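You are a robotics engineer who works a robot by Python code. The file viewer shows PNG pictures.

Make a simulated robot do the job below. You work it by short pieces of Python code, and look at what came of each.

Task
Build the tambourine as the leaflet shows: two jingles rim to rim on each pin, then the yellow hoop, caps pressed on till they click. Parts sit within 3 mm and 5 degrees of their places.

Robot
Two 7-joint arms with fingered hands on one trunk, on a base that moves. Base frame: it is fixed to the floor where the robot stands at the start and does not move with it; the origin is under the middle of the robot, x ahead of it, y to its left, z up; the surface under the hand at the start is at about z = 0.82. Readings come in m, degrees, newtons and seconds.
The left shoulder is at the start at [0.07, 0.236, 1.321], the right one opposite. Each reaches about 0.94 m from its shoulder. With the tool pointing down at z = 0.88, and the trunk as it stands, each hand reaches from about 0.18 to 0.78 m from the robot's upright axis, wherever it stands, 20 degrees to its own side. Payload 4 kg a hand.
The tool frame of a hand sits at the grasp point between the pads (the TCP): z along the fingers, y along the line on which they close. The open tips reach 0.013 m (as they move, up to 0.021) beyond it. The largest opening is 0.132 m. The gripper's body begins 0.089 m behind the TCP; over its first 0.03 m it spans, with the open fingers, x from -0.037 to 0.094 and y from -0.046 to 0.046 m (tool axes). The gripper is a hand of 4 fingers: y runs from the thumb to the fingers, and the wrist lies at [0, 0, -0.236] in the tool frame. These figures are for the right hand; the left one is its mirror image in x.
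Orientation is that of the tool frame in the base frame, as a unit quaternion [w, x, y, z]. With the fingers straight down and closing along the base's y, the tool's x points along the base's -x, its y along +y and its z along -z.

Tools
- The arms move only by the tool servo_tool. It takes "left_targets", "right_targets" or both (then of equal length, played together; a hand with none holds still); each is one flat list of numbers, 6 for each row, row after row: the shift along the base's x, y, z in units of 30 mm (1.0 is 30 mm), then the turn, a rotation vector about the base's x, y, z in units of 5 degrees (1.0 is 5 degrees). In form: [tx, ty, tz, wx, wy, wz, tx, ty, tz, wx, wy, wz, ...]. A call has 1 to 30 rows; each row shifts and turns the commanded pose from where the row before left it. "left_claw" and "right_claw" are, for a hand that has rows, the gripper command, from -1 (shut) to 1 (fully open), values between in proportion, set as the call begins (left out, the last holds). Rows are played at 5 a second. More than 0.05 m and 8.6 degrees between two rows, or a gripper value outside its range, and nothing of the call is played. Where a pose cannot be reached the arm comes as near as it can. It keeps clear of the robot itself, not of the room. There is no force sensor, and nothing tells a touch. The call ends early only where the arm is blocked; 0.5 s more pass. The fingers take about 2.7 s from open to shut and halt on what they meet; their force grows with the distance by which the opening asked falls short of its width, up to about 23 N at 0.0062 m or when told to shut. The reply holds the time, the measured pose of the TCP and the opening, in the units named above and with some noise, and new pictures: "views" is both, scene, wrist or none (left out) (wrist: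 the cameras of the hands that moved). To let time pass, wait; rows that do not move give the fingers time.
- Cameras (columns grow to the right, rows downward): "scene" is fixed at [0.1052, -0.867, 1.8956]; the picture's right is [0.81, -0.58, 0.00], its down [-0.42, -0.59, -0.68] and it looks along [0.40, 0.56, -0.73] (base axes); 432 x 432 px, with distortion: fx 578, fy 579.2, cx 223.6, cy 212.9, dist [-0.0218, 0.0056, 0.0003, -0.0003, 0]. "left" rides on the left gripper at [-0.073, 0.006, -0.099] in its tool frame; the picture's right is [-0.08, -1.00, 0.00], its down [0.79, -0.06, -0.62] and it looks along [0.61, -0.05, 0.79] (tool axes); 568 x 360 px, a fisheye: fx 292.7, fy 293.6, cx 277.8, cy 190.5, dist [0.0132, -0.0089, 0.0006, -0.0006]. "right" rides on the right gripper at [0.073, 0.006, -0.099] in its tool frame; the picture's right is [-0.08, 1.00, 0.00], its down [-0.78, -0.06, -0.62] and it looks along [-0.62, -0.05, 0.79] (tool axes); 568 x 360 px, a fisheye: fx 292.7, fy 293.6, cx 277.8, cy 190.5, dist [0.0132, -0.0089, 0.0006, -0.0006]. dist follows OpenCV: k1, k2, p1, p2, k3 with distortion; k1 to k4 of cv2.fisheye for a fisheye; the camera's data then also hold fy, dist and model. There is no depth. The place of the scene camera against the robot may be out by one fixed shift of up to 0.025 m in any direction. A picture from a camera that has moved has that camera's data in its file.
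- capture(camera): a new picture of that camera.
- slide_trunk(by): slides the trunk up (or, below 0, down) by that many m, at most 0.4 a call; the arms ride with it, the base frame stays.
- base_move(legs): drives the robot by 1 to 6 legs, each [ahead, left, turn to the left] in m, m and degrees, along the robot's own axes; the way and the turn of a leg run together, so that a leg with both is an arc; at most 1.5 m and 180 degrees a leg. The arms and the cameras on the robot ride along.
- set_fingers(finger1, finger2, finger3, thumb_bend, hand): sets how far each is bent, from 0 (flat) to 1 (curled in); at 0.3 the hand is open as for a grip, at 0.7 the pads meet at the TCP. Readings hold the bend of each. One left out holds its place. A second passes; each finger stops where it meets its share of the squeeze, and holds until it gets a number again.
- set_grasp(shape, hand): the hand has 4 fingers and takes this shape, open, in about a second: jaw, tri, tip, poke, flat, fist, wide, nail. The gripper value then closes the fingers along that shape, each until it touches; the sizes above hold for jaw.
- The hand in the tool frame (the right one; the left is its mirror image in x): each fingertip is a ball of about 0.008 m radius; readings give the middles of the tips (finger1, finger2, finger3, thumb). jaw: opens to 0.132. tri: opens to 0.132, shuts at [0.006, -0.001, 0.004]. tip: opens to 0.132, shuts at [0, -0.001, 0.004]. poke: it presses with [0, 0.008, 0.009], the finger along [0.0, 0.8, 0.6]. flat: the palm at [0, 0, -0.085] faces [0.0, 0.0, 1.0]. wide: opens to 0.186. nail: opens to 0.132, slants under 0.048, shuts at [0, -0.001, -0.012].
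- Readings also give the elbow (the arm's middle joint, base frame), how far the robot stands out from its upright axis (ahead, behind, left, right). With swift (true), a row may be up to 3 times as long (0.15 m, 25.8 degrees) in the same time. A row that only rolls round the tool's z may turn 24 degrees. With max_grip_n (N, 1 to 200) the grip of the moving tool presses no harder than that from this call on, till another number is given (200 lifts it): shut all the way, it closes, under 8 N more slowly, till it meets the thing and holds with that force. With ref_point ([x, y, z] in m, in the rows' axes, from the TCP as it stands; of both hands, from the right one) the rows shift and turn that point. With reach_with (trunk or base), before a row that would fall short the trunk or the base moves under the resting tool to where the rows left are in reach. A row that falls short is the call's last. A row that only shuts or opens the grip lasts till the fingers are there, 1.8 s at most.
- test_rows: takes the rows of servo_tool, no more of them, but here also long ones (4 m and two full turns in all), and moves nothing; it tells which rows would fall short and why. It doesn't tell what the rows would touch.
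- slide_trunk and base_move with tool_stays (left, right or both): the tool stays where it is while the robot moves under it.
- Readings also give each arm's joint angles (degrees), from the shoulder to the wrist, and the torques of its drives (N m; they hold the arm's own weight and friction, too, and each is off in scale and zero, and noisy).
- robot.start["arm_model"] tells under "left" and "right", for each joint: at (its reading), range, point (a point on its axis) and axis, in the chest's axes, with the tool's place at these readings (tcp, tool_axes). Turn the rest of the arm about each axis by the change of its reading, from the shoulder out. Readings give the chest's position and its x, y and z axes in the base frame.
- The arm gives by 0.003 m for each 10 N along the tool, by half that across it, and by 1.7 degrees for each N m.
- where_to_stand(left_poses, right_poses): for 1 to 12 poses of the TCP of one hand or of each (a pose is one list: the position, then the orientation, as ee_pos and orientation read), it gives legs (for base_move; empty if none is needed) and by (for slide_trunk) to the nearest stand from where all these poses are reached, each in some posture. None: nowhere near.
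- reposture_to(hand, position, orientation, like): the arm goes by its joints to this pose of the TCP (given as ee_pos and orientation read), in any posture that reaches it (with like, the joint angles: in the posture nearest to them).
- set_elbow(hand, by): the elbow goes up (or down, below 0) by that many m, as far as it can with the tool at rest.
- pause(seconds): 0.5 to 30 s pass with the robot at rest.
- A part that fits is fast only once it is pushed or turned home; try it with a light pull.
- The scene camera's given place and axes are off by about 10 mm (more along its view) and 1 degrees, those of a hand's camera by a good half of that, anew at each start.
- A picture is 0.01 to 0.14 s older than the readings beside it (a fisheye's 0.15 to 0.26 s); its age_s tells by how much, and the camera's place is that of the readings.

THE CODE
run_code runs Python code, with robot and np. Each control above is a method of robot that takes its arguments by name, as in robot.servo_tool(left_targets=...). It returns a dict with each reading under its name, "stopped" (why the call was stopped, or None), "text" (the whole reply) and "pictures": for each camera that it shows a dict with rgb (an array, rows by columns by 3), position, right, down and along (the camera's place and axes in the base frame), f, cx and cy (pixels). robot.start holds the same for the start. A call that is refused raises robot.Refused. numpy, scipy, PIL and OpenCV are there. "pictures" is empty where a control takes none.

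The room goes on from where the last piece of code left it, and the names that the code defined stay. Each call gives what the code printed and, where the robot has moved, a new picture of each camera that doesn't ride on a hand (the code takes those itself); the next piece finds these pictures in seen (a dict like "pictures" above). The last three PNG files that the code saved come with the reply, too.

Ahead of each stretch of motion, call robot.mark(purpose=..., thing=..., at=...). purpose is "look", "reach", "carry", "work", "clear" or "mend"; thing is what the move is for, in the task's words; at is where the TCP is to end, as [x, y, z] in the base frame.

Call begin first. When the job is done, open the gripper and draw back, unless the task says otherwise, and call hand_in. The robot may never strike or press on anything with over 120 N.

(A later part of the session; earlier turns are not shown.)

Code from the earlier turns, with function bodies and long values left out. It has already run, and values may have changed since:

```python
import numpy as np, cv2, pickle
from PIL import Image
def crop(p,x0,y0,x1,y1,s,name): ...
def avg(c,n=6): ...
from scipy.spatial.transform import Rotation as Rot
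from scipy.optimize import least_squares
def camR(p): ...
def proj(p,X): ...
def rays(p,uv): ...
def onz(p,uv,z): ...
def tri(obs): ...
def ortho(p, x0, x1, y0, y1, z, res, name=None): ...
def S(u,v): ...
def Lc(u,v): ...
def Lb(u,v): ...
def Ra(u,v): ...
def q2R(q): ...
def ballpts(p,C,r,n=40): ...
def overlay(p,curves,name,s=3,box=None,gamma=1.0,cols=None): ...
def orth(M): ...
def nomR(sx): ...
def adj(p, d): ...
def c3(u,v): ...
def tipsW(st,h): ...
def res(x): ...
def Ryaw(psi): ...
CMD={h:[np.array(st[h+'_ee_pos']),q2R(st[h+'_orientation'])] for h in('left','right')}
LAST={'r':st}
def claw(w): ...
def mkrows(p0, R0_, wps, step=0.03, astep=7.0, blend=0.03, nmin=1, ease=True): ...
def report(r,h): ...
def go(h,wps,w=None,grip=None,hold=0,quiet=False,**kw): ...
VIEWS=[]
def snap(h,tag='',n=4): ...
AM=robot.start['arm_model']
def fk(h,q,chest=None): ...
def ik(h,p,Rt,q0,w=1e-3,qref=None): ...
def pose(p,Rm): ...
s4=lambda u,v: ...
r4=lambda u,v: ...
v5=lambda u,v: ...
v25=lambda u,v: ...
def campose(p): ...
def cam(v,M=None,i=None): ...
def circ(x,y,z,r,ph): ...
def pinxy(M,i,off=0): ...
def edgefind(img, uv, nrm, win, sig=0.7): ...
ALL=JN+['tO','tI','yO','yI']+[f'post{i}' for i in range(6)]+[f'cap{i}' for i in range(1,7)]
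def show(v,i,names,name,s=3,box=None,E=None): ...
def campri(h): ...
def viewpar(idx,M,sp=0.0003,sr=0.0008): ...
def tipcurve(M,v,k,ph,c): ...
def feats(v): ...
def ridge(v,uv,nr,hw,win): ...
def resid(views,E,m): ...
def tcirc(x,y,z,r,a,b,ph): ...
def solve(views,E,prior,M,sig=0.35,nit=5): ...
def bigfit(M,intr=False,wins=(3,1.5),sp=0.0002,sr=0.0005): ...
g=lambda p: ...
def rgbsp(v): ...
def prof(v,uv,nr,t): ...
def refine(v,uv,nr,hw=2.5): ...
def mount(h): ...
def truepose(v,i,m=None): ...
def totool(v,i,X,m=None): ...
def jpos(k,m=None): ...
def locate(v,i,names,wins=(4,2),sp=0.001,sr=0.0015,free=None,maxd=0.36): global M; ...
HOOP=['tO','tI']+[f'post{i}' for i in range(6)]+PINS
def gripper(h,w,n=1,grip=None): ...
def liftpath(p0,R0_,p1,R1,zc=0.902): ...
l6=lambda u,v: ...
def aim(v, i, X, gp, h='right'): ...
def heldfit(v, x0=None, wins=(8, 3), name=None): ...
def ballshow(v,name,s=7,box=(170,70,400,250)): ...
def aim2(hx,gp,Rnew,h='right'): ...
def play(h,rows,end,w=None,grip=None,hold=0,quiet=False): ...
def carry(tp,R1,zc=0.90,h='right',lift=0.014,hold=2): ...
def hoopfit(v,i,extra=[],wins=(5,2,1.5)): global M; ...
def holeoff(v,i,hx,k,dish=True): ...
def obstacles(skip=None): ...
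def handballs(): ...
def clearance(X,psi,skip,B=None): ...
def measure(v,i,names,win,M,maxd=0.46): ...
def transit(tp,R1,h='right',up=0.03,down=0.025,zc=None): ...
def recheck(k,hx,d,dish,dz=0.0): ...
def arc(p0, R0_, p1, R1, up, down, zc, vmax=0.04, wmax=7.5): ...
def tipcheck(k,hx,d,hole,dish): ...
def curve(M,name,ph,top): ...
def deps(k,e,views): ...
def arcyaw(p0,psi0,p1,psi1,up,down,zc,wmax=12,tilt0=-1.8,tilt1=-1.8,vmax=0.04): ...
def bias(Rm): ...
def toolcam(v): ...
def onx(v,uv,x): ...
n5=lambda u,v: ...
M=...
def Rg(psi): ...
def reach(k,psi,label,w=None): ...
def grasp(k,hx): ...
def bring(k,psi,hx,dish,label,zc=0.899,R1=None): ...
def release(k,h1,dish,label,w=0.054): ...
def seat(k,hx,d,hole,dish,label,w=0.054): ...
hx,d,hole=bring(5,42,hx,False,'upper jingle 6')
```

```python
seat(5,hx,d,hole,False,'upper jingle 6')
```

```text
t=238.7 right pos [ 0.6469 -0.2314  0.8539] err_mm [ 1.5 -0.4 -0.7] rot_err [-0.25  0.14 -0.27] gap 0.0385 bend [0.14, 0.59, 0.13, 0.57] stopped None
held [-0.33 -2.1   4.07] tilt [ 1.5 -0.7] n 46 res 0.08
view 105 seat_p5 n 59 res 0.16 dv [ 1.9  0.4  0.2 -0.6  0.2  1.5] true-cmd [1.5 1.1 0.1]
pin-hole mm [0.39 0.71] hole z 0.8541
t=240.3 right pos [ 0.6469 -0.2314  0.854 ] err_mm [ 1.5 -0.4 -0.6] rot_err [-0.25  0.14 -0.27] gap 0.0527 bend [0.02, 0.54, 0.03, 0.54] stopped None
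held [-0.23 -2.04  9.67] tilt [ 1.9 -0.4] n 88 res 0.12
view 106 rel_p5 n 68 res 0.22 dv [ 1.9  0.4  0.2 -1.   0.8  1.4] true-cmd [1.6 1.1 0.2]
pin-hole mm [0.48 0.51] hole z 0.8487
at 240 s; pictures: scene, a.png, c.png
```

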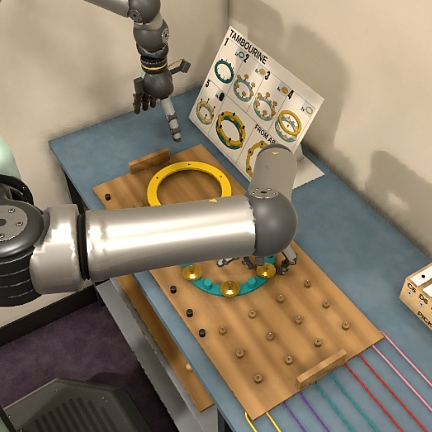

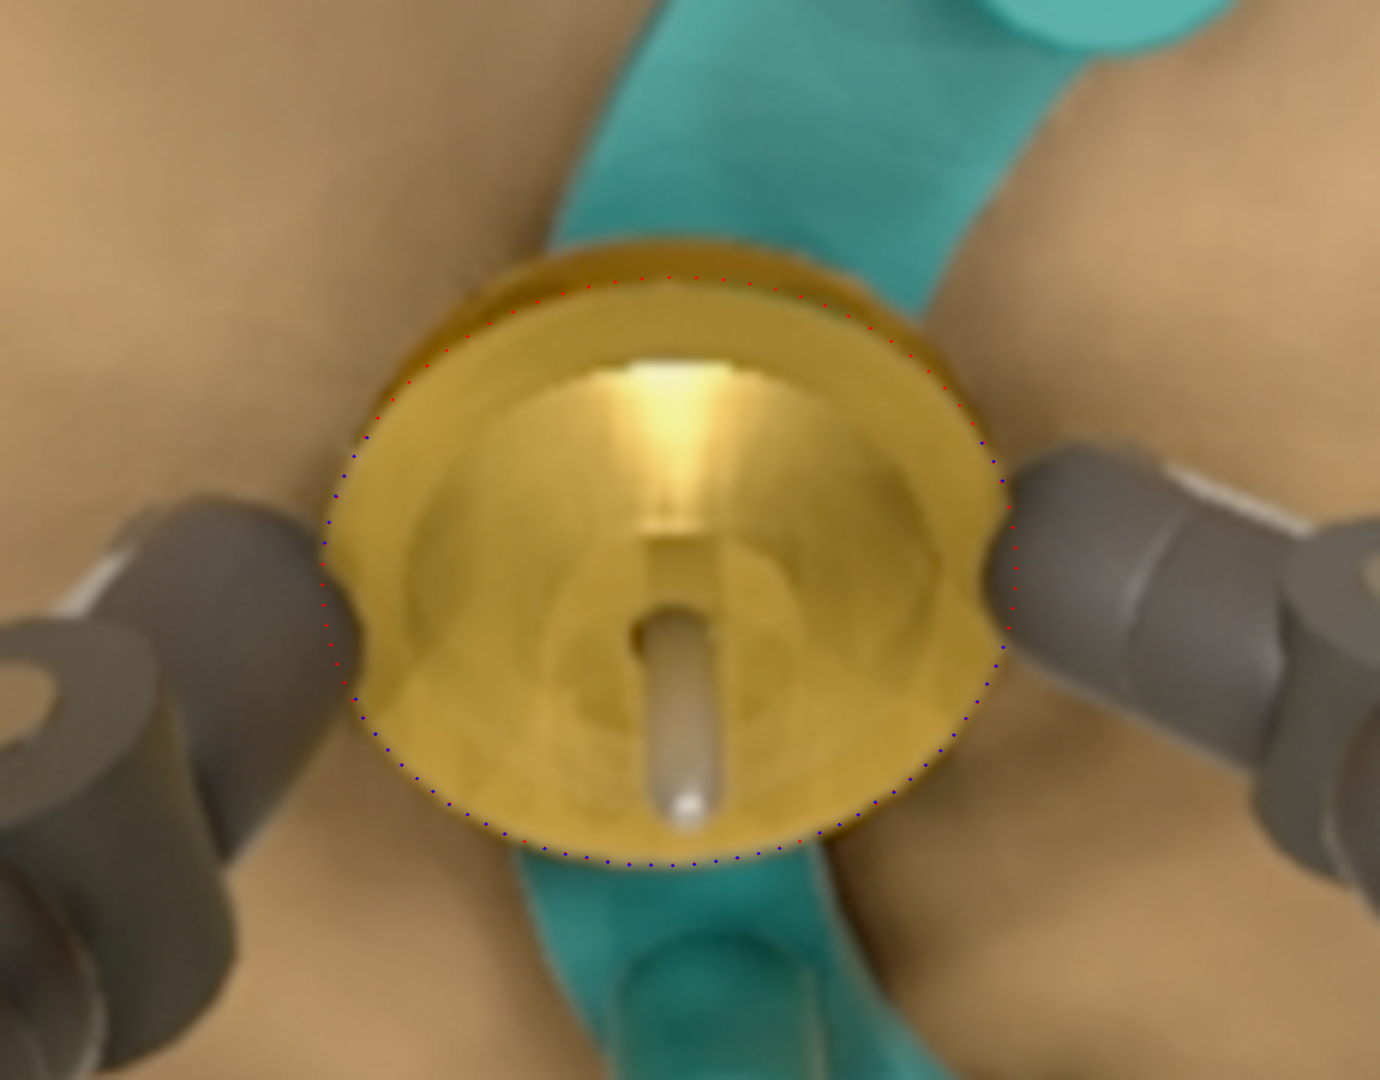

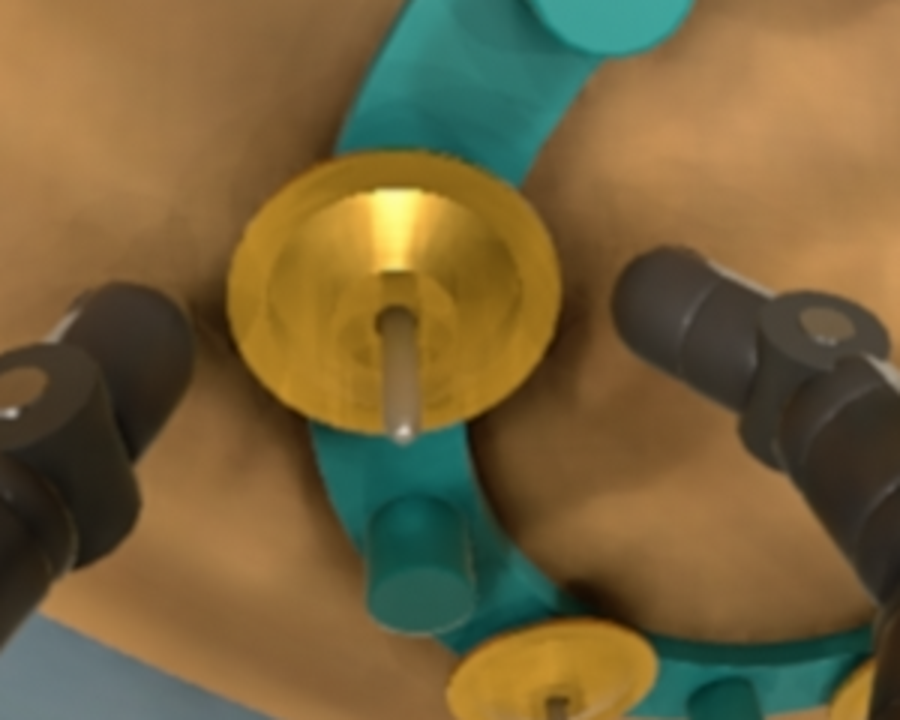

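```python
print(LAST['r']['text'][:2500])
vl=snap('left','wait2'); crop(vl,0,0,568,360,2.6,'a.png')
```

```text
t: 240.3
left_ee_pos: [0.6266, 0.1716, 1.0313]
left_orientation: [0.0, 0.001, 1.0, 0.0]
left_finger_gap: 0.1319
left_shape: jaw
left_bend: [0.3, 0.3, 0.3, 0.3]
left_fingertips: [[-0.0236, 0.0742, 0.0055], [0.0, 0.0748, 0.0045], [0.0231, 0.0737, 0.0055], [-0.0007, -0.0758, 0.0036]]
left_joint angles: [113.9, 35.7, -122.2, 97.3, -70.0, 16.7, -120.9]
left_joint torques: [20.64, -2.55, 7.31, -5.0, -0.3, 0.01, -0.22]
left_elbow: [0.4174, 0.3574, 1.4261]
right_ee_pos: [0.6469, -0.2314, 0.854]
right_orientation: [-0.006, -0.356, 0.934, 0.009]
right_finger_gap: 0.0527
right_shape: tip
right_bend: [0.02, 0.54, 0.03, 0.54]
right_fingertips: [[0.0236, 0.1018, -0.0121], [-0.0002, 0.0346, 0.0058], [-0.0234, 0.1001, -0.0103], [0.0005, -0.0367, 0.0027]]
right_joint angles: [85.1, 25.2, -111.0, 76.9, -66.4, 1.7, 10.8]
right_joint torques: [21.27, 0.23, 7.61, -0.77, -0.12, -0.04, 0.11]
right_elbow: [0.4626, -0.4157, 1.2877]
right joints allow a turn about the tool's z of: [170.0, -200.0]
trunk travel left (down, up): [-0.8, 0.14]
robot x, y, heading: [0.0694, -0.0598, 0.0]
stands out: [0.659, 0.288, 0.5, 0.439]
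chest position: [0.0731, -0.0607, 1.3223]
chest axes: [[1.0, -0.0009, -0.0043], [0.0009, 1.0, -0.0003], [0.0043, 0.0003, 1.0]]
at 240 s; pictures: a.png
```

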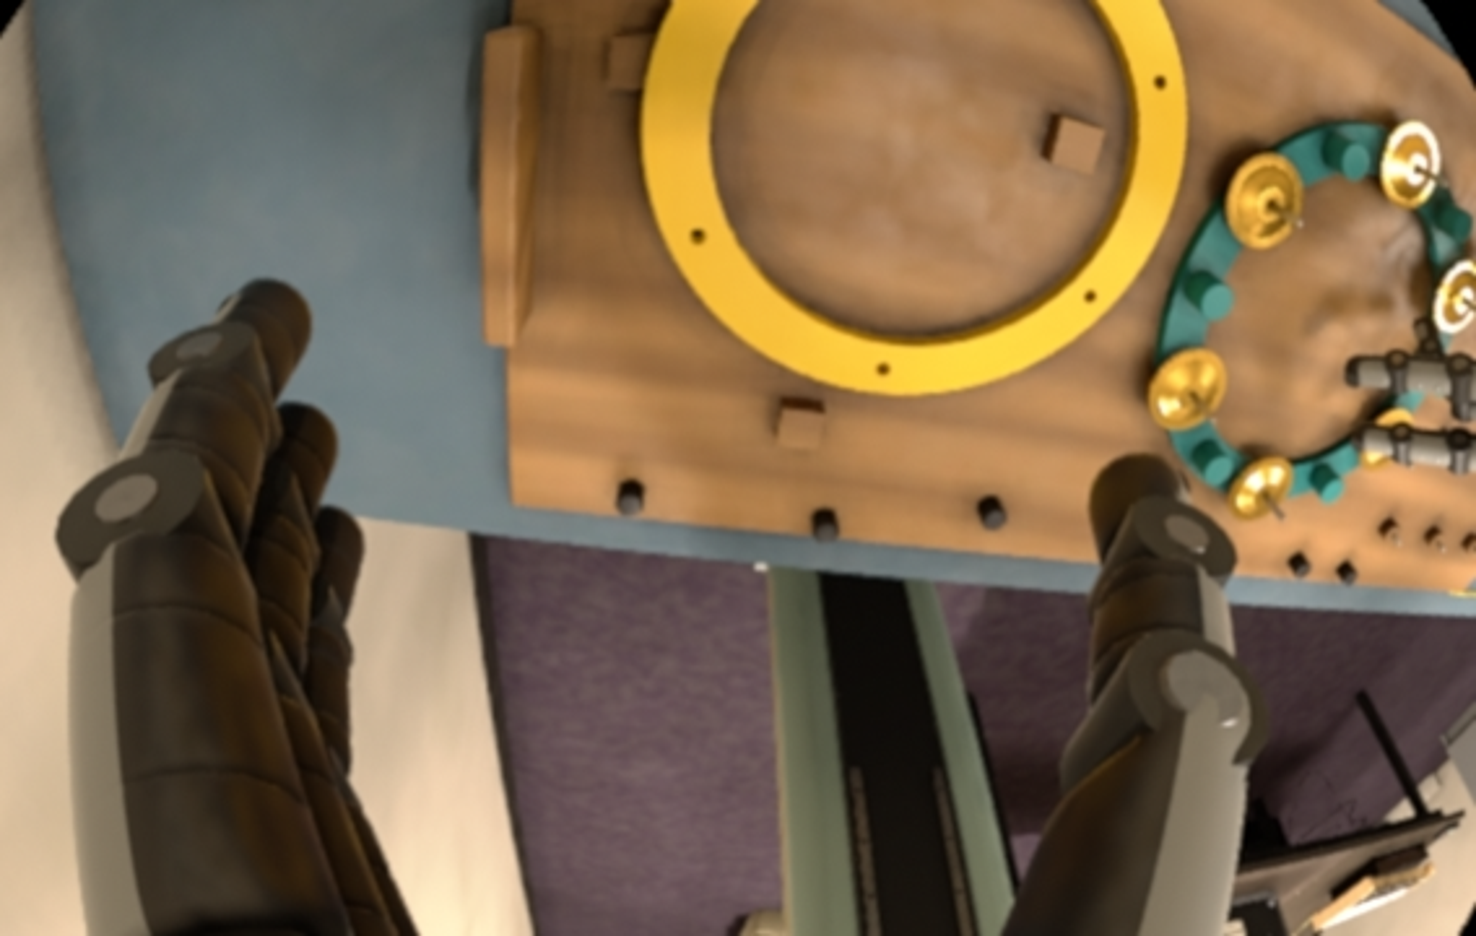

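```python
print([(i,v.get('hand'),v.get('tag')) for i,v in enumerate(VIEWS[:14])])
sc=avg('scene',6)
a=np.hstack([np.array(crop(VIEWS[0],80,10,340,270,3,'t.png')),np.array(crop(sc,80,10,340,270,3,'t.png'))]); Image.fromarray(a).save('a.png')
```

```text
[(0, 'right', 'start'), (1, 'left', 'start'), (2, 'right', 'in1'), (3, 'right', 'afterbase'), (4, 'left', 'afterbase'), (5, 'right', 'in2'), (6, 'left', 'wait'), (7, 'right', 'hoverC2'), (8, 'right', 'atC2'), (9, 'right', 'atC2b'), (10, 'right', 'gripC2'), (11, 'right', 'hover_p3'), (12, 'left', 'obs'), (13, 'right', 'hoverA3')]
at 240 s; pictures: t.png, a.png
```

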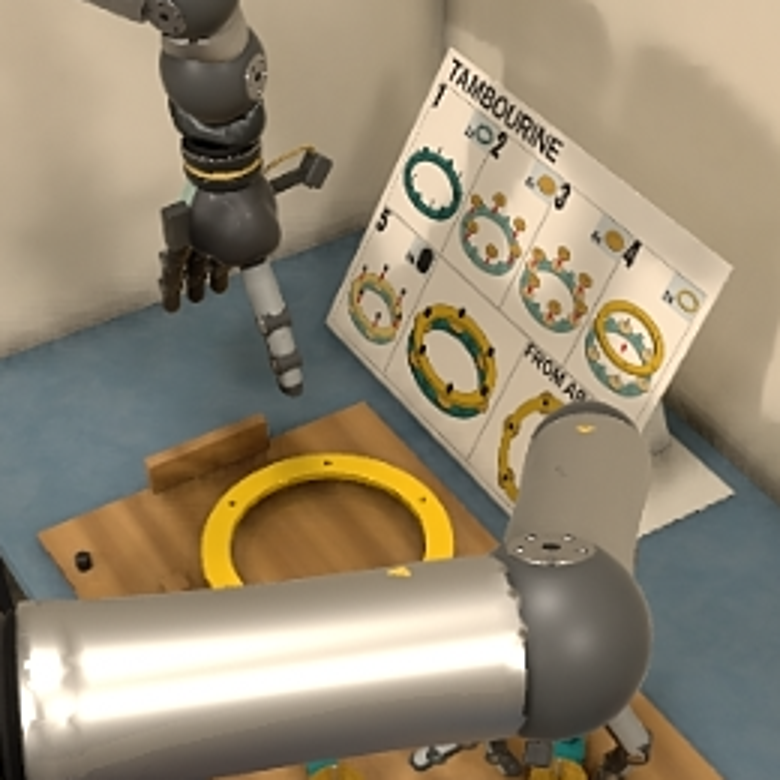

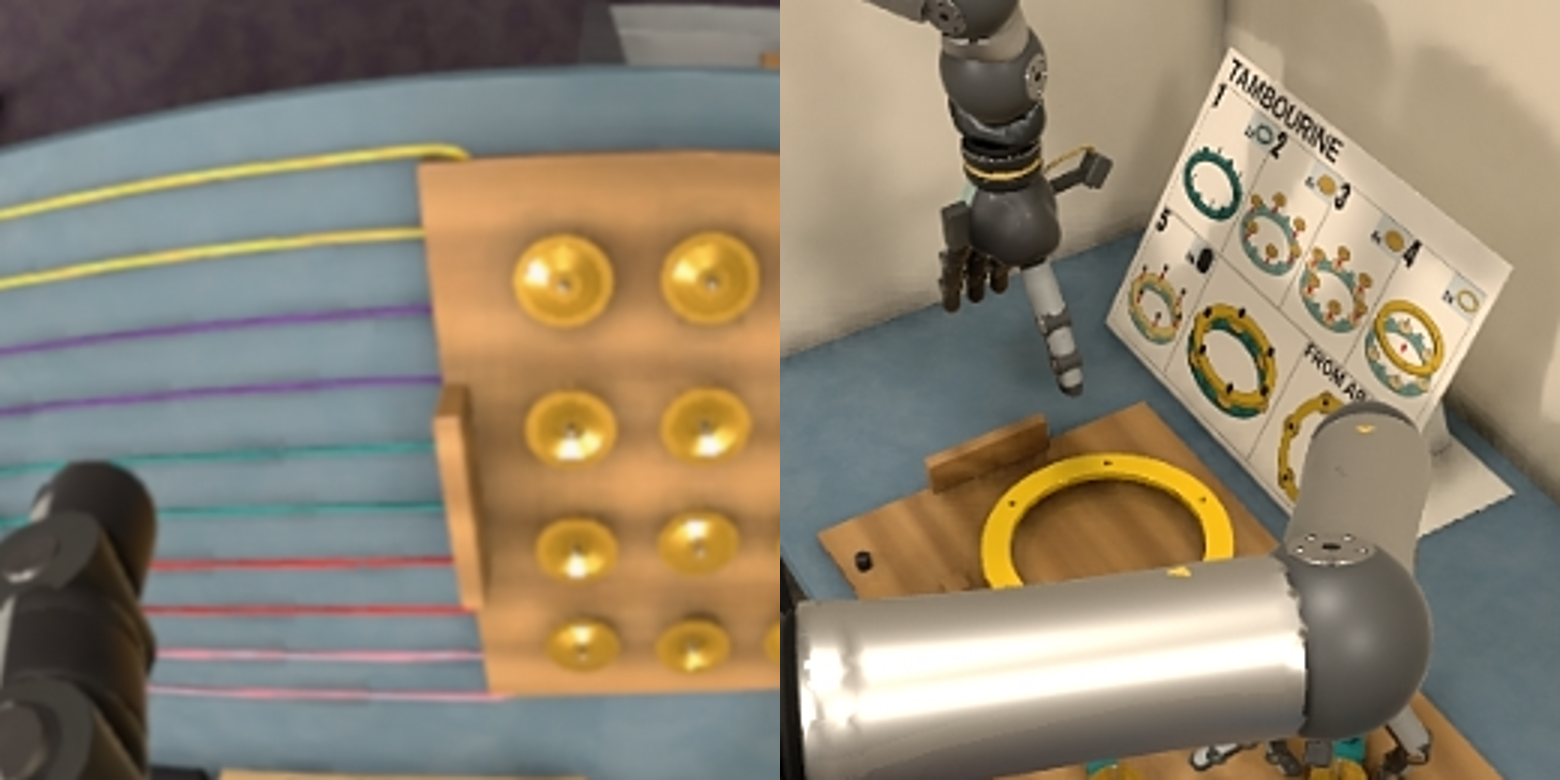

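```python
s0=robot.start['pictures']['scene']
a=np.hstack([np.array(crop(s0,80,10,340,270,3,'t.png')),np.array(crop(VIEWS[79],0,0,260,260,3,'t.png'))]); Image.fromarray(a).save('a.png')
ims=[VIEWS[i]['rgb'] for i in (1,3,4,5,6,7,12,97,103)]
a=np.vstack([np.hstack(ims[k:k+3]) for k in (0,3,6)]); Image.fromarray(a).save('b.png')
```

```text
at 240 s; pictures: t.png, a.png, b.png
```

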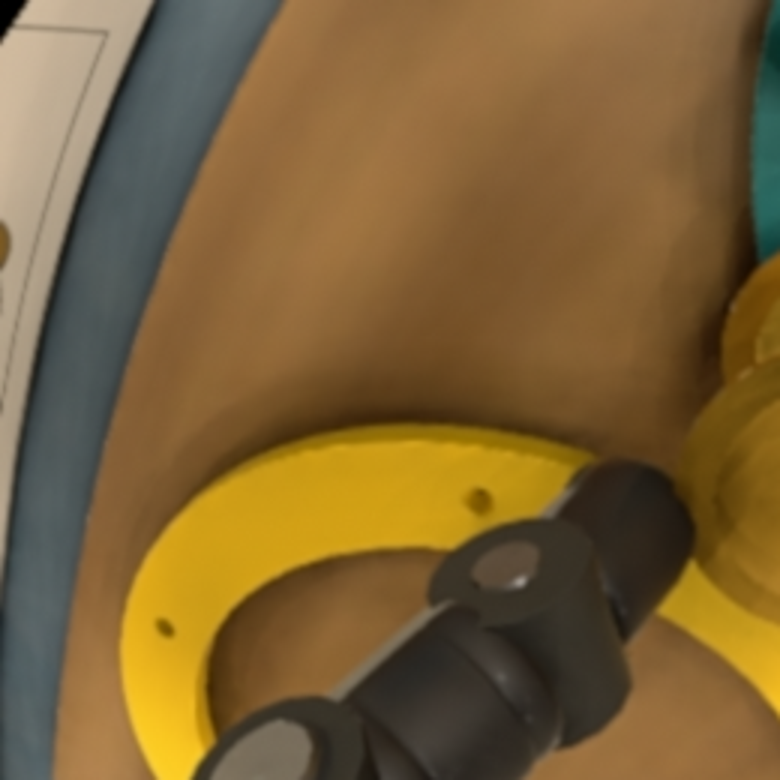

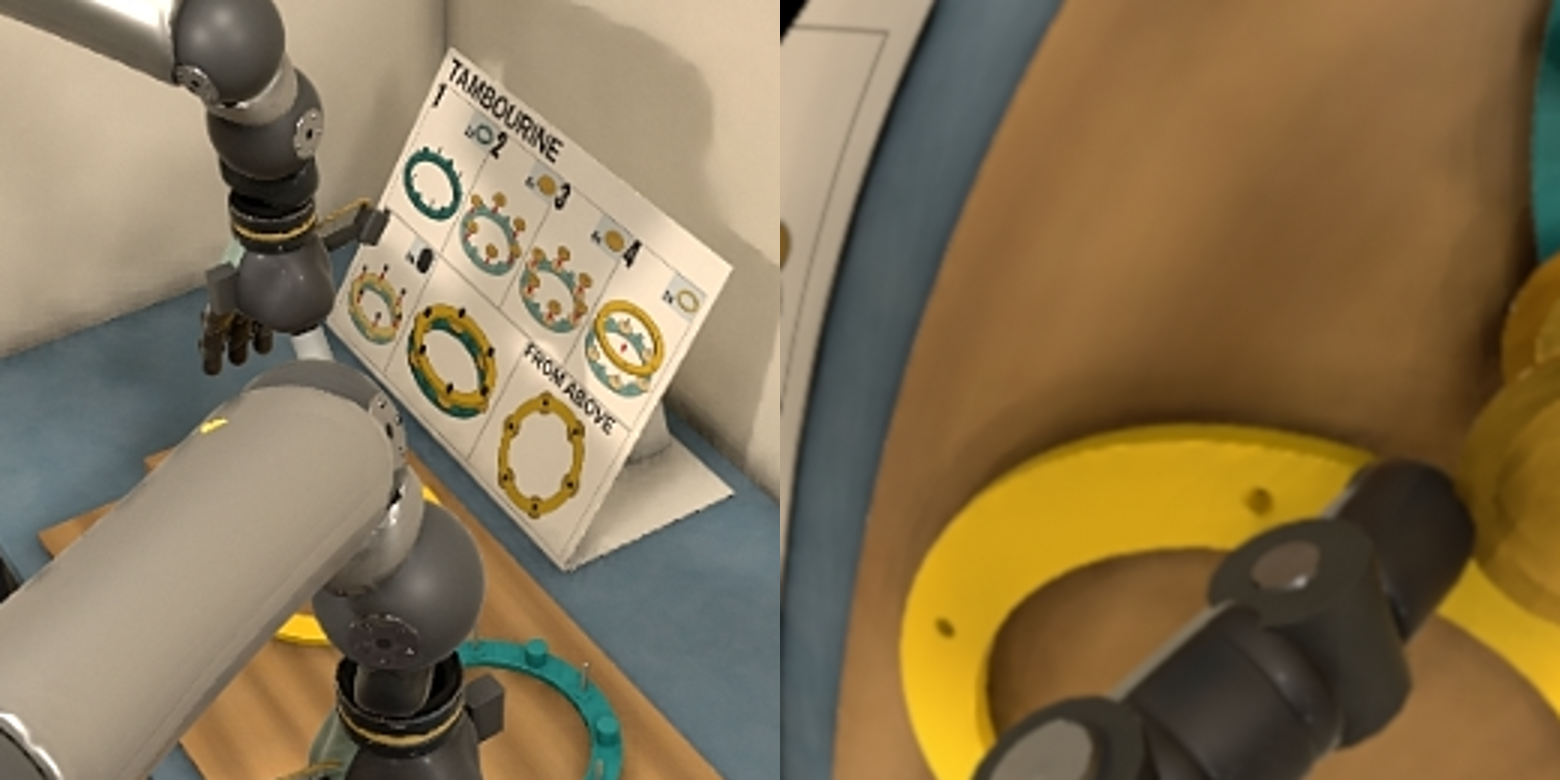

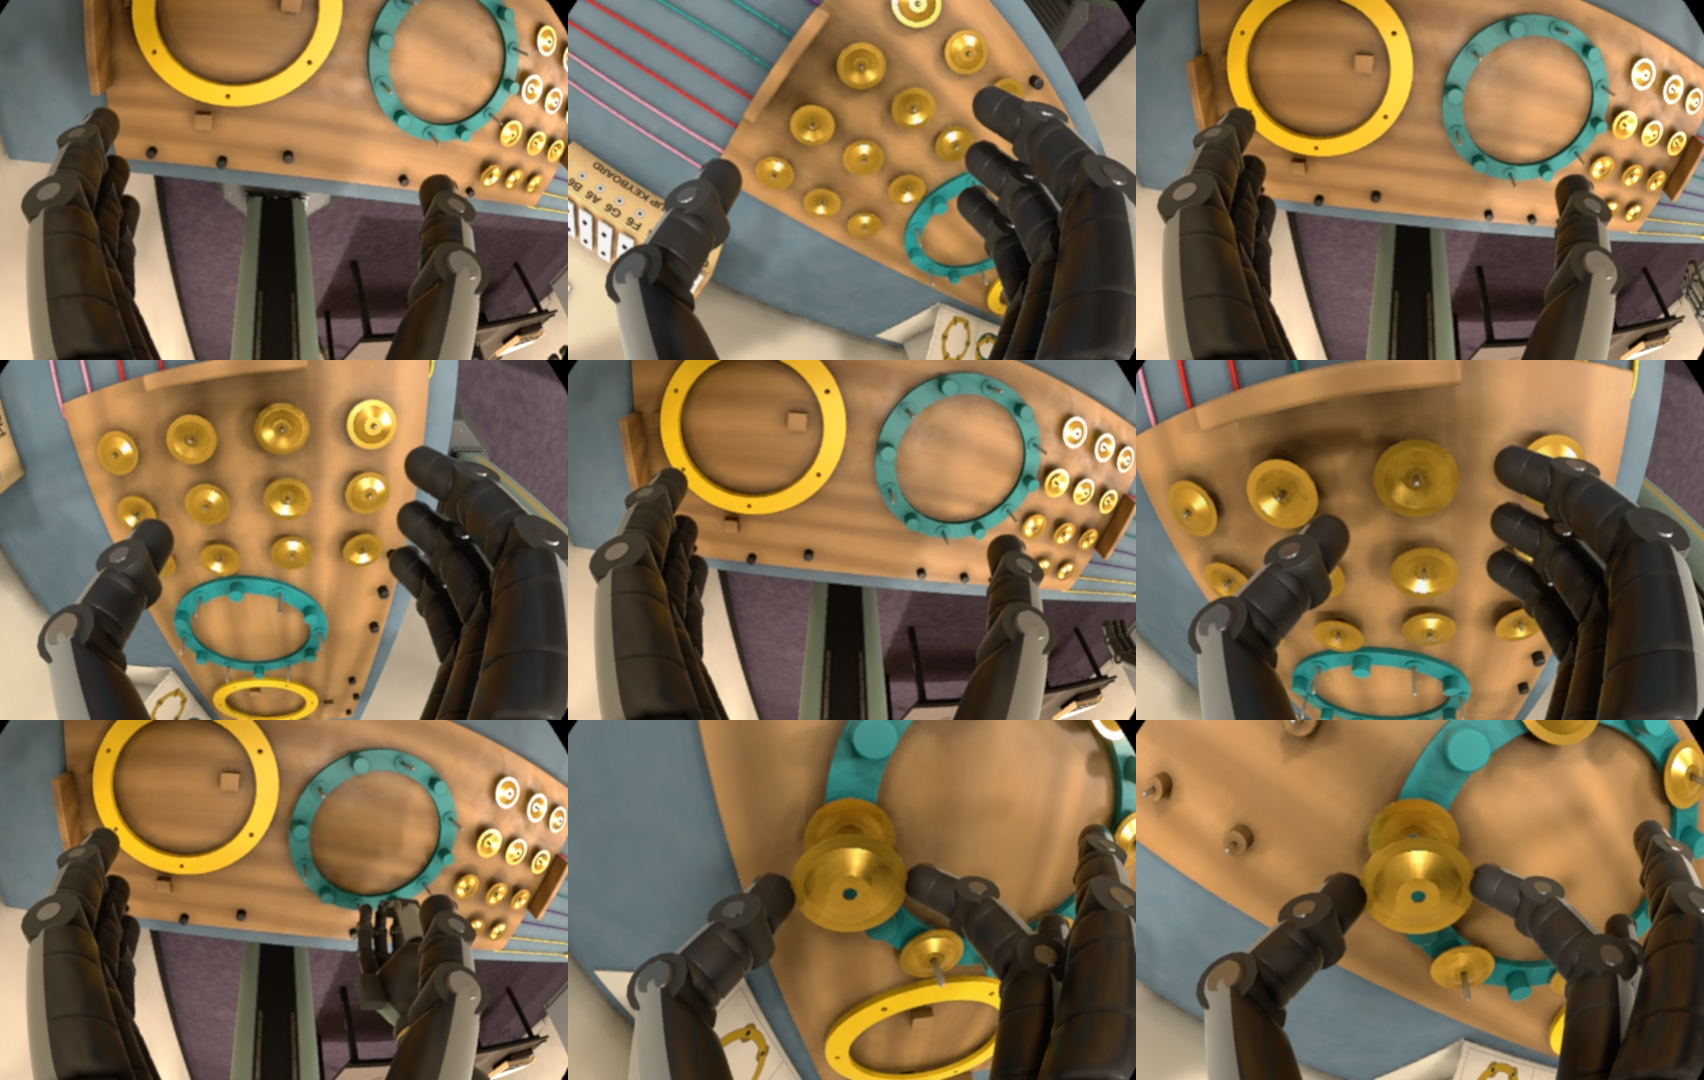

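```python
cs=cam(dict(s0)); P=lambda u,v:(80+(u+.5)/3-.5,10+(v+.5)/3-.5)
BR=onz(cs,P(563,570),0.823)[0]; BL=onz(cs,P(328,325),0.823)[0]
def fz(z):
    TR=onz(cs,P(732,267),z[0])[0]; TL=onz(cs,P(450,48),z[0])[0]; e=(BL-BR)/np.linalg.norm(BL-BR)
    return [(TR-BR)@e,(TL-BL)@e]
z=least_squares(fz,[1.05]).x[0]; print(BR,BL,onz(cs,P(732,267),z)[0],onz(cs,P(450,48),z)[0],fz([z]))
def yframe(m=None):
    m=M if m is None else m
    return np.array([m['yx'],m['yy'],m['yz']]),Rot.from_rotvec([m['ya'],m['yb'],0]).as_matrix()@Rot.from_rotvec([0,0,m['yyaw']]).as_matrix()
def blob(v,u,rad):
    # middle of the dark spot near u, on the yellow face
    Y=v['rgb'][...,0].astype(float)+v['rgb'][...,1]; H,W=Y.shape; u=np.array(u,float); r=int(np.ceil(rad+5))
    x0,y0=int(round(u[0])),int(round(u[1]))
    if x0<r or y0<4 or x0>=W-r or y0>=H-4: return None
    ys,xs=np.mgrid[max(y0-r,0):min(y0+r+1,H),x0-r:x0+r+1]; a=Y[ys,xs]; rgb=v['rgb'][ys,xs].astype(float)
    yel=(rgb[...,2]<0.33*rgb[...,0])&(rgb[...,0]>130)
    if yel.mean()<0.5: return None
    bg=np.median(a[yel]); dk=(a<bg*0.82).astype(np.uint8); n,lab,st,ce=cv2.connectedComponentsWithStats(dk)
    best=None
    for k in range(1,n):
        x,y,w,h,ar=st[k]
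        if x==0 or y==0 or x+w==a.shape[1] or y+h==a.shape[0] or ar<3: continue
        if best is None or ar>st[best][4]: best=k
    if best is None: return None
    mk=cv2.dilate((lab==best).astype(np.uint8),np.ones((3,3),np.uint8))>0
    w=np.clip((bg*0.95-a)/(bg*0.25),0,1)*mk
    return np.array([(w*xs).sum(),(w*ys).sum()])/w.sum(),np.sqrt(w.sum()/np.pi)
c0,Ry=yframe()
for i in (1,4,6,12,79,80,81,82,91,92,97,98,107):
    v=VIEWS[i]; c=cam(v,M,i); out=[]
    for k in range(6):
        X=c0+Ry@[0.098*np.cos(k*np.pi/3),0.098*np.sin(k*np.pi/3),0]; u=proj(c,X)[0]; D=np.linalg.norm(X-c['position'])
        b=blob(v,u,0.0025/D*293)
        if b is None: continue
        r=rays(c,b[0])[0]; t=((c0-c['position'])@Ry[:,2])/(r@Ry[:,2]); q=(c['position']+r*t-c0)@Ry
        out.append(f"{k}: R{np.hypot(*q[:2])*1000:.1f} a{(np.degrees(np.arctan2(q[1],q[0]))-60*k+180)%360-180:.2f} r{b[1]*D/293/np.sqrt(abs(r@Ry[:,2]))*1000:.1f}")
    print(i,v['hand'],out)
c=cam(vl,M,107)
for u in [(1075/2.6,145/2.6),(802/2.6,428/2.6),(612/2.6,38/2.6),(606/2.6,88/2.6)]: print(onz(c,u,0.843))
```

```text
[ 0.8052 -0.0394  0.823 ] [0.8296 0.3748 0.823 ] [ 0.9528 -0.0485  1.0849] [0.9752 0.3665 1.0849] [np.float64(-0.0003928449606988452), np.float64(0.00026383795951253914)]
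1 left ['2: R97.6 a-1.95 r3.4', '3: R97.5 a-2.01 r3.2']
4 left ['1: R97.9 a-1.68 r3.3', '3: R97.5 a-1.95 r3.3', '4: R97.5 a-1.91 r3.2', '5: R97.4 a-1.30 r3.3']
6 left ['1: R97.9 a-1.78 r3.3', '3: R97.5 a-2.00 r3.3', '4: R97.4 a-1.88 r3.4', '5: R97.5 a-1.34 r3.3']
12 left ['1: R97.8 a-1.76 r3.4', '3: R97.6 a-2.00 r3.2', '4: R97.4 a-1.90 r3.3', '5: R97.4 a-1.27 r3.3']
79 right ['0: R98.5 a-1.07 r3.2', '2: R93.5 a-2.20 r2.5', '3: R95.3 a-1.53 r3.1', '4: R95.8 a-1.73 r3.2', '5: R96.4 a-0.75 r3.0']
80 right ['0: R97.2 a-1.69 r3.4', '2: R92.0 a-1.38 r2.7', '3: R95.5 a-0.91 r3.1', '4: R96.3 a-1.76 r3.1']
81 right ['0: R97.1 a-1.62 r3.2', '3: R95.4 a-0.64 r3.0', '4: R96.5 a-1.78 r2.9']
82 right ['0: R97.3 a-1.58 r3.2', '3: R95.4 a-0.67 r3.2', '4: R96.5 a-1.79 r2.9']
91 right ['3: R99.1 a-0.64 r3.1', '4: R96.7 a-1.96 r2.9']
92 right ['3: R99.1 a-0.77 r3.1', '4: R96.3 a-1.85 r3.0']
97 right ['0: R98.2 a-0.58 r3.3', '4: R97.1 a-2.55 r3.0', '5: R95.7 a-0.76 r3.1']
98 right ['0: R98.4 a-0.41 r3.2', '5: R95.4 a-0.71 r3.2']
107 left ['2: R98.9 a-2.33 r3.4', '3: R97.8 a-2.59 r3.4', '4: R97.5 a-2.01 r3.4', '5: R97.3 a-1.51 r3.6']
[[0.6588 0.0393 0.843 ]]
[[0.5172 0.1292 0.843 ]]
[[0.6767 0.2158 0.843 ]]
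[[0.658  0.2173 0.843 ]]
at 240 s; pictures: none, as the robot has not moved
```

```python
_curve4=curve; _deps2=deps
M.setdefault('yR',0.098); M.setdefault('yth',0.008)
def curve(M,name,ph,top):
    if name[:2]=='yH':
        c0,Ry=yframe(M); a=int(name[2])*np.pi/3; return np.tile(c0+Ry@[M['yR']*np.cos(a),M['yR']*np.sin(a),0],(len(ph),1))
    if name in('yO','yI'):
        c0,Ry=yframe(M); r=M['yRo'] if name=='yO' else M['yRi']
        return c0+np.c_[r*np.cos(ph),r*np.sin(ph),np.where(top,0,-M['yth'])]@Ry.T
    return _curve4(M,name,ph,top)
def deps(k,e,views):
    if k[0]=='y': return e[1][0]=='y'
    return _deps2(k,e,views)
def isyel(c): return (c[...,2]<0.36*c[...,0])&(c[...,0]>95)&(c[...,1]>0.66*c[...,0])
def ymeasure(v,i,win,M,maxd=0.36,c=None):
    c=cam(v,M,i) if c is None else c; out=[]; H,W=v['rgb'].shape[:2]; c0,Ry=yframe(M); Fv=feats(v)
    a=v['rgb'].astype(float); fy=v.setdefault('FY',(a[...,0]+a[...,1])/2-1.3*a[...,2])
    for name in('yO','yI'):
        n=150; ph=np.arange(n)*2*np.pi/n; top=np.ones(n,bool); X=curve(M,name,ph,top); dv=c['position']-X; D=np.linalg.norm(dv,axis=1)
        N=np.c_[np.cos(ph),np.sin(ph),np.zeros(n)]@Ry.T*(-1 if name=='yI' else 1)
        uv=proj(c,X); tg=proj(c,curve(M,name,ph+1e-4,top))-uv; nr=np.c_[tg[:,1],-tg[:,0]]; nr/=np.linalg.norm(nr,axis=1)[:,None]
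        nr*=np.sign((nr*(proj(c,X+N*1e-4)-uv)).sum(1))[:,None]
        side=((proj(c,curve(M,name,ph,~top))-uv)*nr).sum(1)
        ok=((side<0.3)|(side>4))&(uv[:,0]>8)&(uv[:,0]<W-8)&(uv[:,1]>6)&(uv[:,1]<H-6)&(D<maxd)&(np.hypot(uv[:,0]-v['cx'],uv[:,1]-v['cy'])<290)
        ii=np.where(ok)[0]
        if len(ii)<3: continue
        s=side[ii]>4
        d0,g0=edgefind(fy,uv[ii],nr[ii],win); d1,g1=edgefind(Fv['lum'],uv[ii],nr[ii],min(win,2.5))
        d=np.where(s,d1,d0); u=uv[ii]+d[:,None]*nr[ii]
        d2,k,ci,co=refine(v,u,nr[ii],hw=2.2); u=u+d2[:,None]*nr[ii]
        k&=np.where(s,(g1>4)&isyel(ci)&(co[:,2]<0.36*co[:,0])&(co[:,0]>60),(g0>9)&isyel(ci))
        k&=~((co.max(1)-co.min(1)<22)&(co.max(1)<100))
        if k.sum()>=3: out.append((i,name,ph[ii][k],top[ii][k],u[k],nr[ii][k],g0[k]))
    for k in range(6):
        X=curve(M,f'yH{k}',np.zeros(1),None)[0]; D=np.linalg.norm(X-c['position']); u=proj(c,X)[0]
        if D>maxd or not np.isfinite(u).all() or not(0<u[0]<W and 0<u[1]<H): continue
        b=blob(v,u,0.003/D*293)
        if b is not None and np.linalg.norm(b[0]-u)<win+2: out.append((i,f'yH{k}',np.zeros(4),np.ones(4,bool),np.tile(b[0],(4,1)),np.array([[1.,0],[0,1]]*2),np.ones(4)))
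    return out
M['yyaw']=np.radians(-3.1)
idx=[4,6,12,107,79,80,81,82,91,92,97,98]; m=dict(M)
for win in (4,2,1.5):
    E=[]
    for i in idx:
        E+=ymeasure(VIEWS[i],i,win,m)
        if i>=12: E+=measure(VIEWS[i],i,HOOP,min(win,2.5),m,0.36)
    pr=viewpar(idx,m,0.001,0.0015)
    for k in('yx','yy','yz'): pr[k]=(M[k],0.003)
    for k in('ya','yb','yyaw'): pr[k]=(M[k],0.03)
    pr['yRo']=(0.110,0.0005); pr['yRi']=(0.086,0.0005); pr['yR']=(0.098,0.0002)
    for k in range(6): pr[f'left{k}']=(M[f'left{k}'],0.001 if k<3 else 0.002)
    m,sd,e=solve(VIEWS,E,pr,m)
    print(win,e,{k:(round(m[k],4),round(sd[k],4)) for k in pr if k[0] in'yl'})
for i in idx: print(i,np.round(np.array([m[f'v{i}_{k}'] for k in range(6)])*1000,1),[(e[1],len(e[2])) for e in E if e[0]==i and e[1][0]=='y'])
Mold=dict(M); M=m
show(VIEWS[107],107,ALL[12:],'a.png',s=2,E=E); show(VIEWS[81],81,ALL[12:],'b.png',s=2,E=E)
```

```text
4 0.11812860574939027 {'yx': (np.float64(0.6491), np.float64(0.0001)), 'yy': (np.float64(0.0947), np.float64(0.0001)), 'yz': (np.float64(0.843), np.float64(0.0001)), 'ya': (np.float64(0.0579), np.float64(0.0006)), 'yb': (np.float64(-0.0124), np.float64(0.0005)), 'yyaw': (np.float64(-0.052), np.float64(0.0007)), 'yRo': (np.float64(0.1103), np.float64(0.0001)), 'yRi': (np.float64(0.0859), np.float64(0.0001)), 'yR': (np.float64(0.0982), np.float64(0.0001)), 'left0': (np.float64(0.0008), np.float64(0.0006)), 'left1': (np.float64(-0.0032), np.float64(0.0006)), 'left2': (np.float64(0.0043), np.float64(0.0005)), 'left3': (np.float64(-0.0017), np.float64(0.0014)), 'left4': (np.float64(-0.0022), np.float64(0.0012)), 'left5': (np.float64(-0.0022), np.float64(0.0011))}
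2 0.11938936295382646 {'yx': (np.float64(0.6491), np.float64(0.0001)), 'yy': (np.float64(0.0948), np.float64(0.0001)), 'yz': (np.float64(0.843), np.float64(0.0001)), 'ya': (np.float64(0.0577), np.float64(0.0006)), 'yb': (np.float64(-0.0122), np.float64(0.0005)), 'yyaw': (np.float64(-0.0518), np.float64(0.0007)), 'yRo': (np.float64(0.1103), np.float64(0.0001)), 'yRi': (np.float64(0.086), np.float64(0.0001)), 'yR': (np.float64(0.0982), np.float64(0.0001)), 'left0': (np.float64(0.0009), np.float64(0.0006)), 'left1': (np.float64(-0.0032), np.float64(0.0006)), 'left2': (np.float64(0.0043), np.float64(0.0005)), 'left3': (np.float64(-0.0018), np.float64(0.0014)), 'left4': (np.float64(-0.0023), np.float64(0.0013)), 'left5': (np.float64(-0.0027), np.float64(0.0011))}
1.5 0.11888478269848395 {'yx': (np.float64(0.649), np.float64(0.0001)), 'yy': (np.float64(0.0948), np.float64(0.0001)), 'yz': (np.float64(0.8429), np.float64(0.0001)), 'ya': (np.float64(0.0575), np.float64(0.0006)), 'yb': (np.float64(-0.012), np.float64(0.0005)), 'yyaw': (np.float64(-0.0515), np.float64(0.0007)), 'yRo': (np.float64(0.1102), np.float64(0.0001)), 'yRi': (np.float64(0.0859), np.float64(0.0001)), 'yR': (np.float64(0.0982), np.float64(0.0001)), 'left0': (np.float64(0.0009), np.float64(0.0006)), 'left1': (np.float64(-0.0033), np.float64(0.0006)), 'left2': (np.float64(0.0044), np.float64(0.0005)), 'left3': (np.float64(-0.002), np.float64(0.0014)), 'left4': (np.float64(-0.0022), np.float64(0.0013)), 'left5': (np.float64(-0.0029), np.float64(0.0011))}
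4 [-0.  -1.2  0.5  0.7 -0.1  0.3] [('yO', 34), ('yI', 28), ('yH4', 4), ('yH5', 4)]
6 [-0.4  0.5  0.3 -0.3  0.4 -0.8] [('yO', 35), ('yI', 27), ('yH4', 4), ('yH5', 4)]
12 [-0.3  1.5 -1.4 -0.3 -0.1  1. ] [('yO', 35), ('yI', 26), ('yH4', 4), ('yH5', 4)]
107 [ 0.  -0.3  0.3  0.9 -0.4 -0.8] [('yO', 100), ('yI', 43), ('yH2', 4), ('yH3', 4), ('yH4', 4), ('yH5', 4)]
79 [-0.9  2.6  1.4  0.   0.6  0.8] [('yO', 91), ('yI', 88), ('yH0', 4), ('yH2', 4), ('yH3', 4), ('yH4', 4), ('yH5', 4)]
80 [ 0.7 -0.3  0.5 -0.  -1.8  1. ] [('yO', 102), ('yI', 89), ('yH0', 4), ('yH2', 4), ('yH3', 4), ('yH4', 4)]
81 [-0.3  0.3 -0.1  0.6 -1.9 -0. ] [('yO', 84), ('yI', 85), ('yH0', 4), ('yH3', 4), ('yH4', 4)]
82 [-0.2  0.4 -0.2  1.1 -1.9 -0.3] [('yO', 81), ('yI', 84), ('yH0', 4), ('yH3', 4), ('yH4', 4)]
91 [ 1.5  1.6 -2.5 -0.1 -1.  -0.8] [('yO', 39), ('yI', 56), ('yH3', 4), ('yH4', 4)]
92 [ 2.  -0.9 -1.1  1.6 -1.8 -1.1] [('yO', 38), ('yI', 52), ('yH3', 4), ('yH4', 4)]
97 [-0.1  2.5  1.1 -0.4  1.3  2. ] [('yO', 49), ('yI', 61), ('yH0', 4), ('yH4', 4), ('yH5', 4)]
98 [0.7 1.1 0.  0.3 1.6 2.1] [('yO', 44), ('yI', 54), ('yH0', 4), ('yH5', 4)]
at 240 s; pictures: a.png, b.png
```

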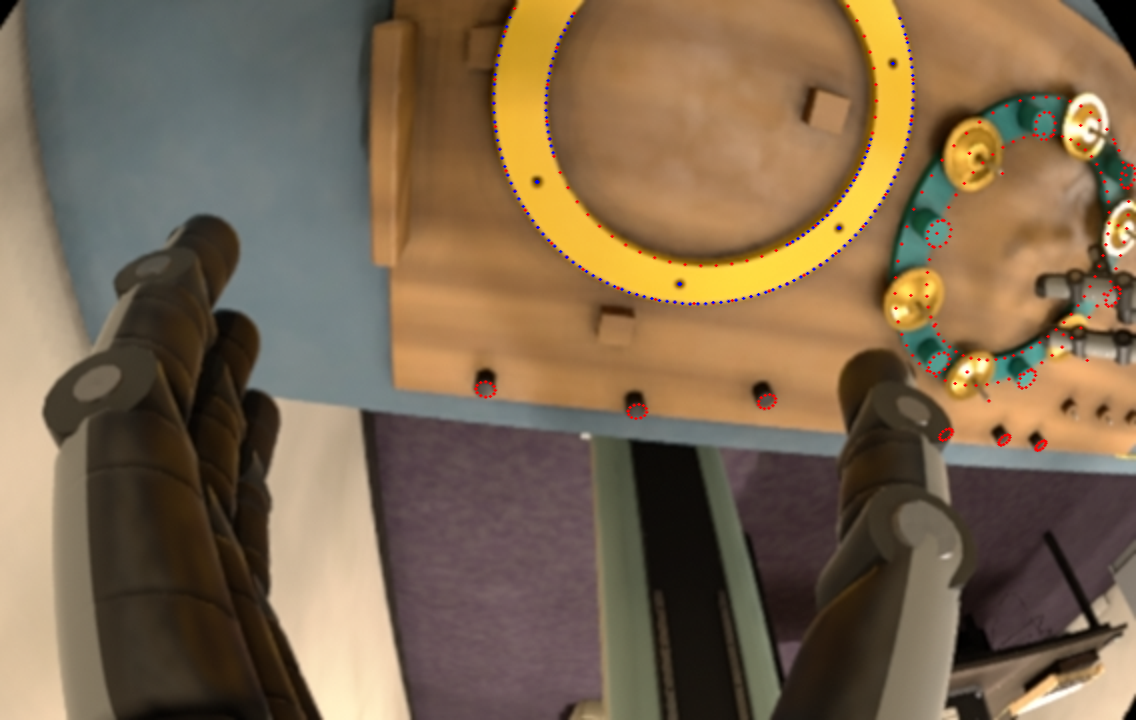

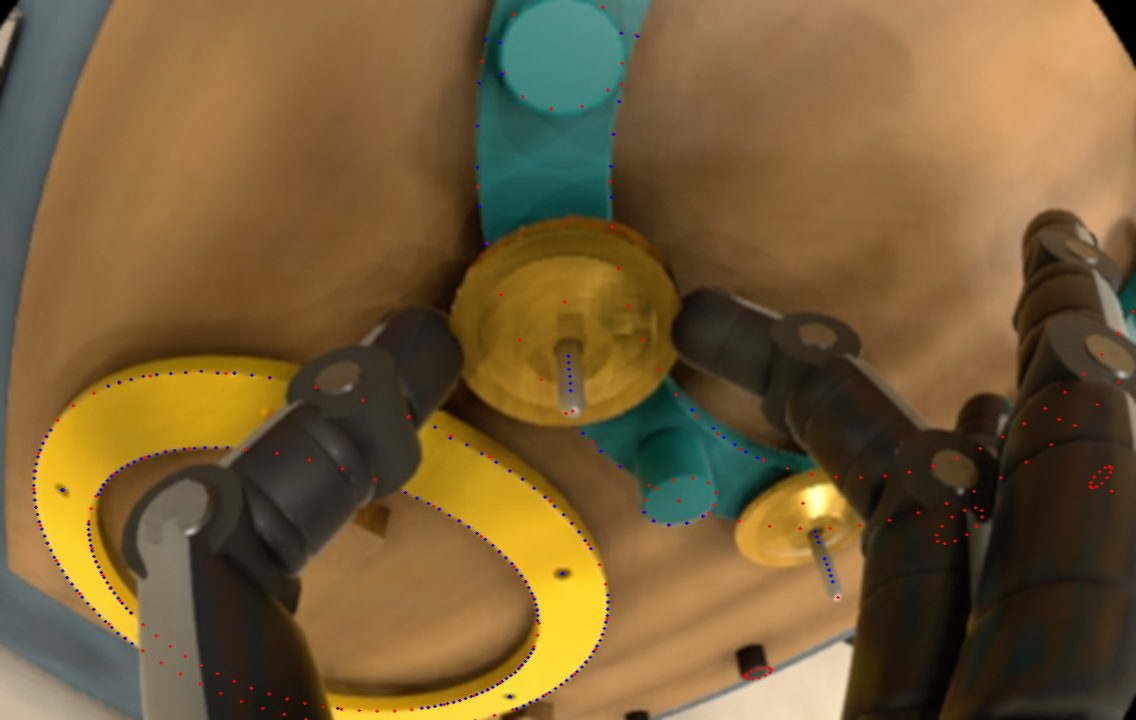

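```python
c0,Ry=yframe()
def ypt(a,c0,Ry,dz=-0.004,r=0.098): return c0+Ry@[r*np.cos(np.radians(a)),r*np.sin(np.radians(a)),dz]
def longrows(h,wps):
    p,Rm=CMD[h]; out=[]
    for q,Rq in wps:
        out.append(np.r_[(q-p)/0.03,np.degrees(Rot.from_matrix(Rq@Rm.T).as_rotvec())/5]); p,Rm=q,Rq
    return [float(x) for x in np.ravel(out)]
cT=np.array([M['tx'],M['ty'],M['pz']+0.008]); RT=Rot.from_rotvec([0,0,M['tyaw']]).as_matrix()
for A in (30,):
    yw=np.degrees(M['yyaw'])
    RL=Ry@Ryaw(A-90); RR=Ryaw(A+90+yw)
    pL=ypt(A,c0,Ry)+[0,0,0.0045]; pR=ypt(A+180,c0,Ry); pR[2]=0.8445
    D=RT@Ry.T; fL=cT+D@(pL-c0); fR=cT+D@(pR-c0); up=np.array([0,0,0.05])
    print(A,pL,pR,fL,fR)
    L=[(CMD['left'][0],CMD['left'][1]),(pL+up,RL),(pL,RL),(pL+up,D@RL),(fL+up*0.6,D@RL),(fL,D@RL)]
    Rr=[(CMD['right'][0]+up,CMD['right'][1]),(pR+up,RR),(pR,RR),(pR+up,D@RR),(fR+up*0.6,D@RR),(fR,D@RR)]
    print(robot.test_rows(left_targets=longrows('left',L),right_targets=longrows('right',Rr))['text'])
    for h,W in(('left',L),('right',Rr)):
        q=np.array(LAST['r'][h+' joint angles'.replace(' j','_j')])
        for p,Rm in W:
            q,e=ik(h,p,Rm,q); print(h,np.round(p,3),np.round(q),round(e,3),np.round(fk(h,q)[2][3],2))
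print(AM['left']['range'])
```

```text
30 [0.7363 0.1395 0.847 ] [0.5618 0.0505 0.8445] [ 0.6919 -0.0984  0.8621] [ 0.5171 -0.1867  0.8668]
left hand would fall short: row 2, 3, 4, 5 (row 2: joint 3, 7 at its end (1 is at the shoulder); short by 0.02 m and 7.0 degrees; another posture of the arm reaches the last pose; with reach_with the robot looks for a place from which the rows are in reach)
left fingertips at the last pose, as now bent (base frame): [[0.766, -0.084, 0.858], [0.755, -0.064, 0.858], [0.745, -0.043, 0.858], [0.622, -0.131, 0.859]]
right fingertips at the last pose, as now bent (base frame): [[0.438, -0.252, 0.882], [0.488, -0.202, 0.861], [0.419, -0.21, 0.878], [0.552, -0.17, 0.861]]
left [0.63 0.17 1.03] [ 116.   33. -126.   96.  -67.   19. -120.] 0.0 [0.42 0.35 1.44]
left [0.736 0.139 0.897] [ 103.    9. -147.   68.  -42.   24. -172.] 2.438 [0.48 0.21 1.37]
left [0.736 0.139 0.847] [  96.    8. -147.   64.  -40.   22. -172.] 2.768 [0.49 0.21 1.33]
left [0.736 0.139 0.897] [ 103.   11. -147.   68.  -39.   26. -172.] 2.605 [0.48 0.23 1.37]
left [ 0.692 -0.098  0.892] [  95.  -16. -141.   49.  -49.   35. -167.] 0.0 [0.47 0.06 1.33]
left [ 0.692 -0.098  0.862] [  90.  -17. -143.   44.  -47.   35. -168.] 0.0 [0.47 0.06 1.3 ]
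right [ 0.645 -0.231  0.905] [  94.   25. -118.   82.  -64.    9.   15.] 0.0 [ 0.46 -0.42  1.33]
right [0.562 0.051 0.895] [  91.  -11. -115.   71.  -66.    9.  -33.] 0.0 [ 0.47 -0.2   1.32]
right [0.562 0.051 0.844] [  82.  -12. -113.   63.  -67.    2.  -40.] 0.0 [ 0.47 -0.19  1.27]
right [0.562 0.051 0.895] [  92.  -15. -117.   66.  -68.   13.  -34.] 0.0 [ 0.47 -0.18  1.32]
right [ 0.517 -0.187  0.897] [  97.   23. -121.  109.  -64.   -2.  -34.] 0.0 [ 0.47 -0.41  1.35]
right [ 0.517 -0.187  0.867] [  92.   23. -120.  105.  -64.   -5.  -36.] 0.0 [ 0.47 -0.41  1.32]
[[-66.0, 170.0], [-23.0, 147.0], [-147.0, 147.0], [2.0, 144.0], [-84.0, 84.0], [-115.0, 115.0], [-172.0, 172.0]]
at 240 s; pictures: scene
```

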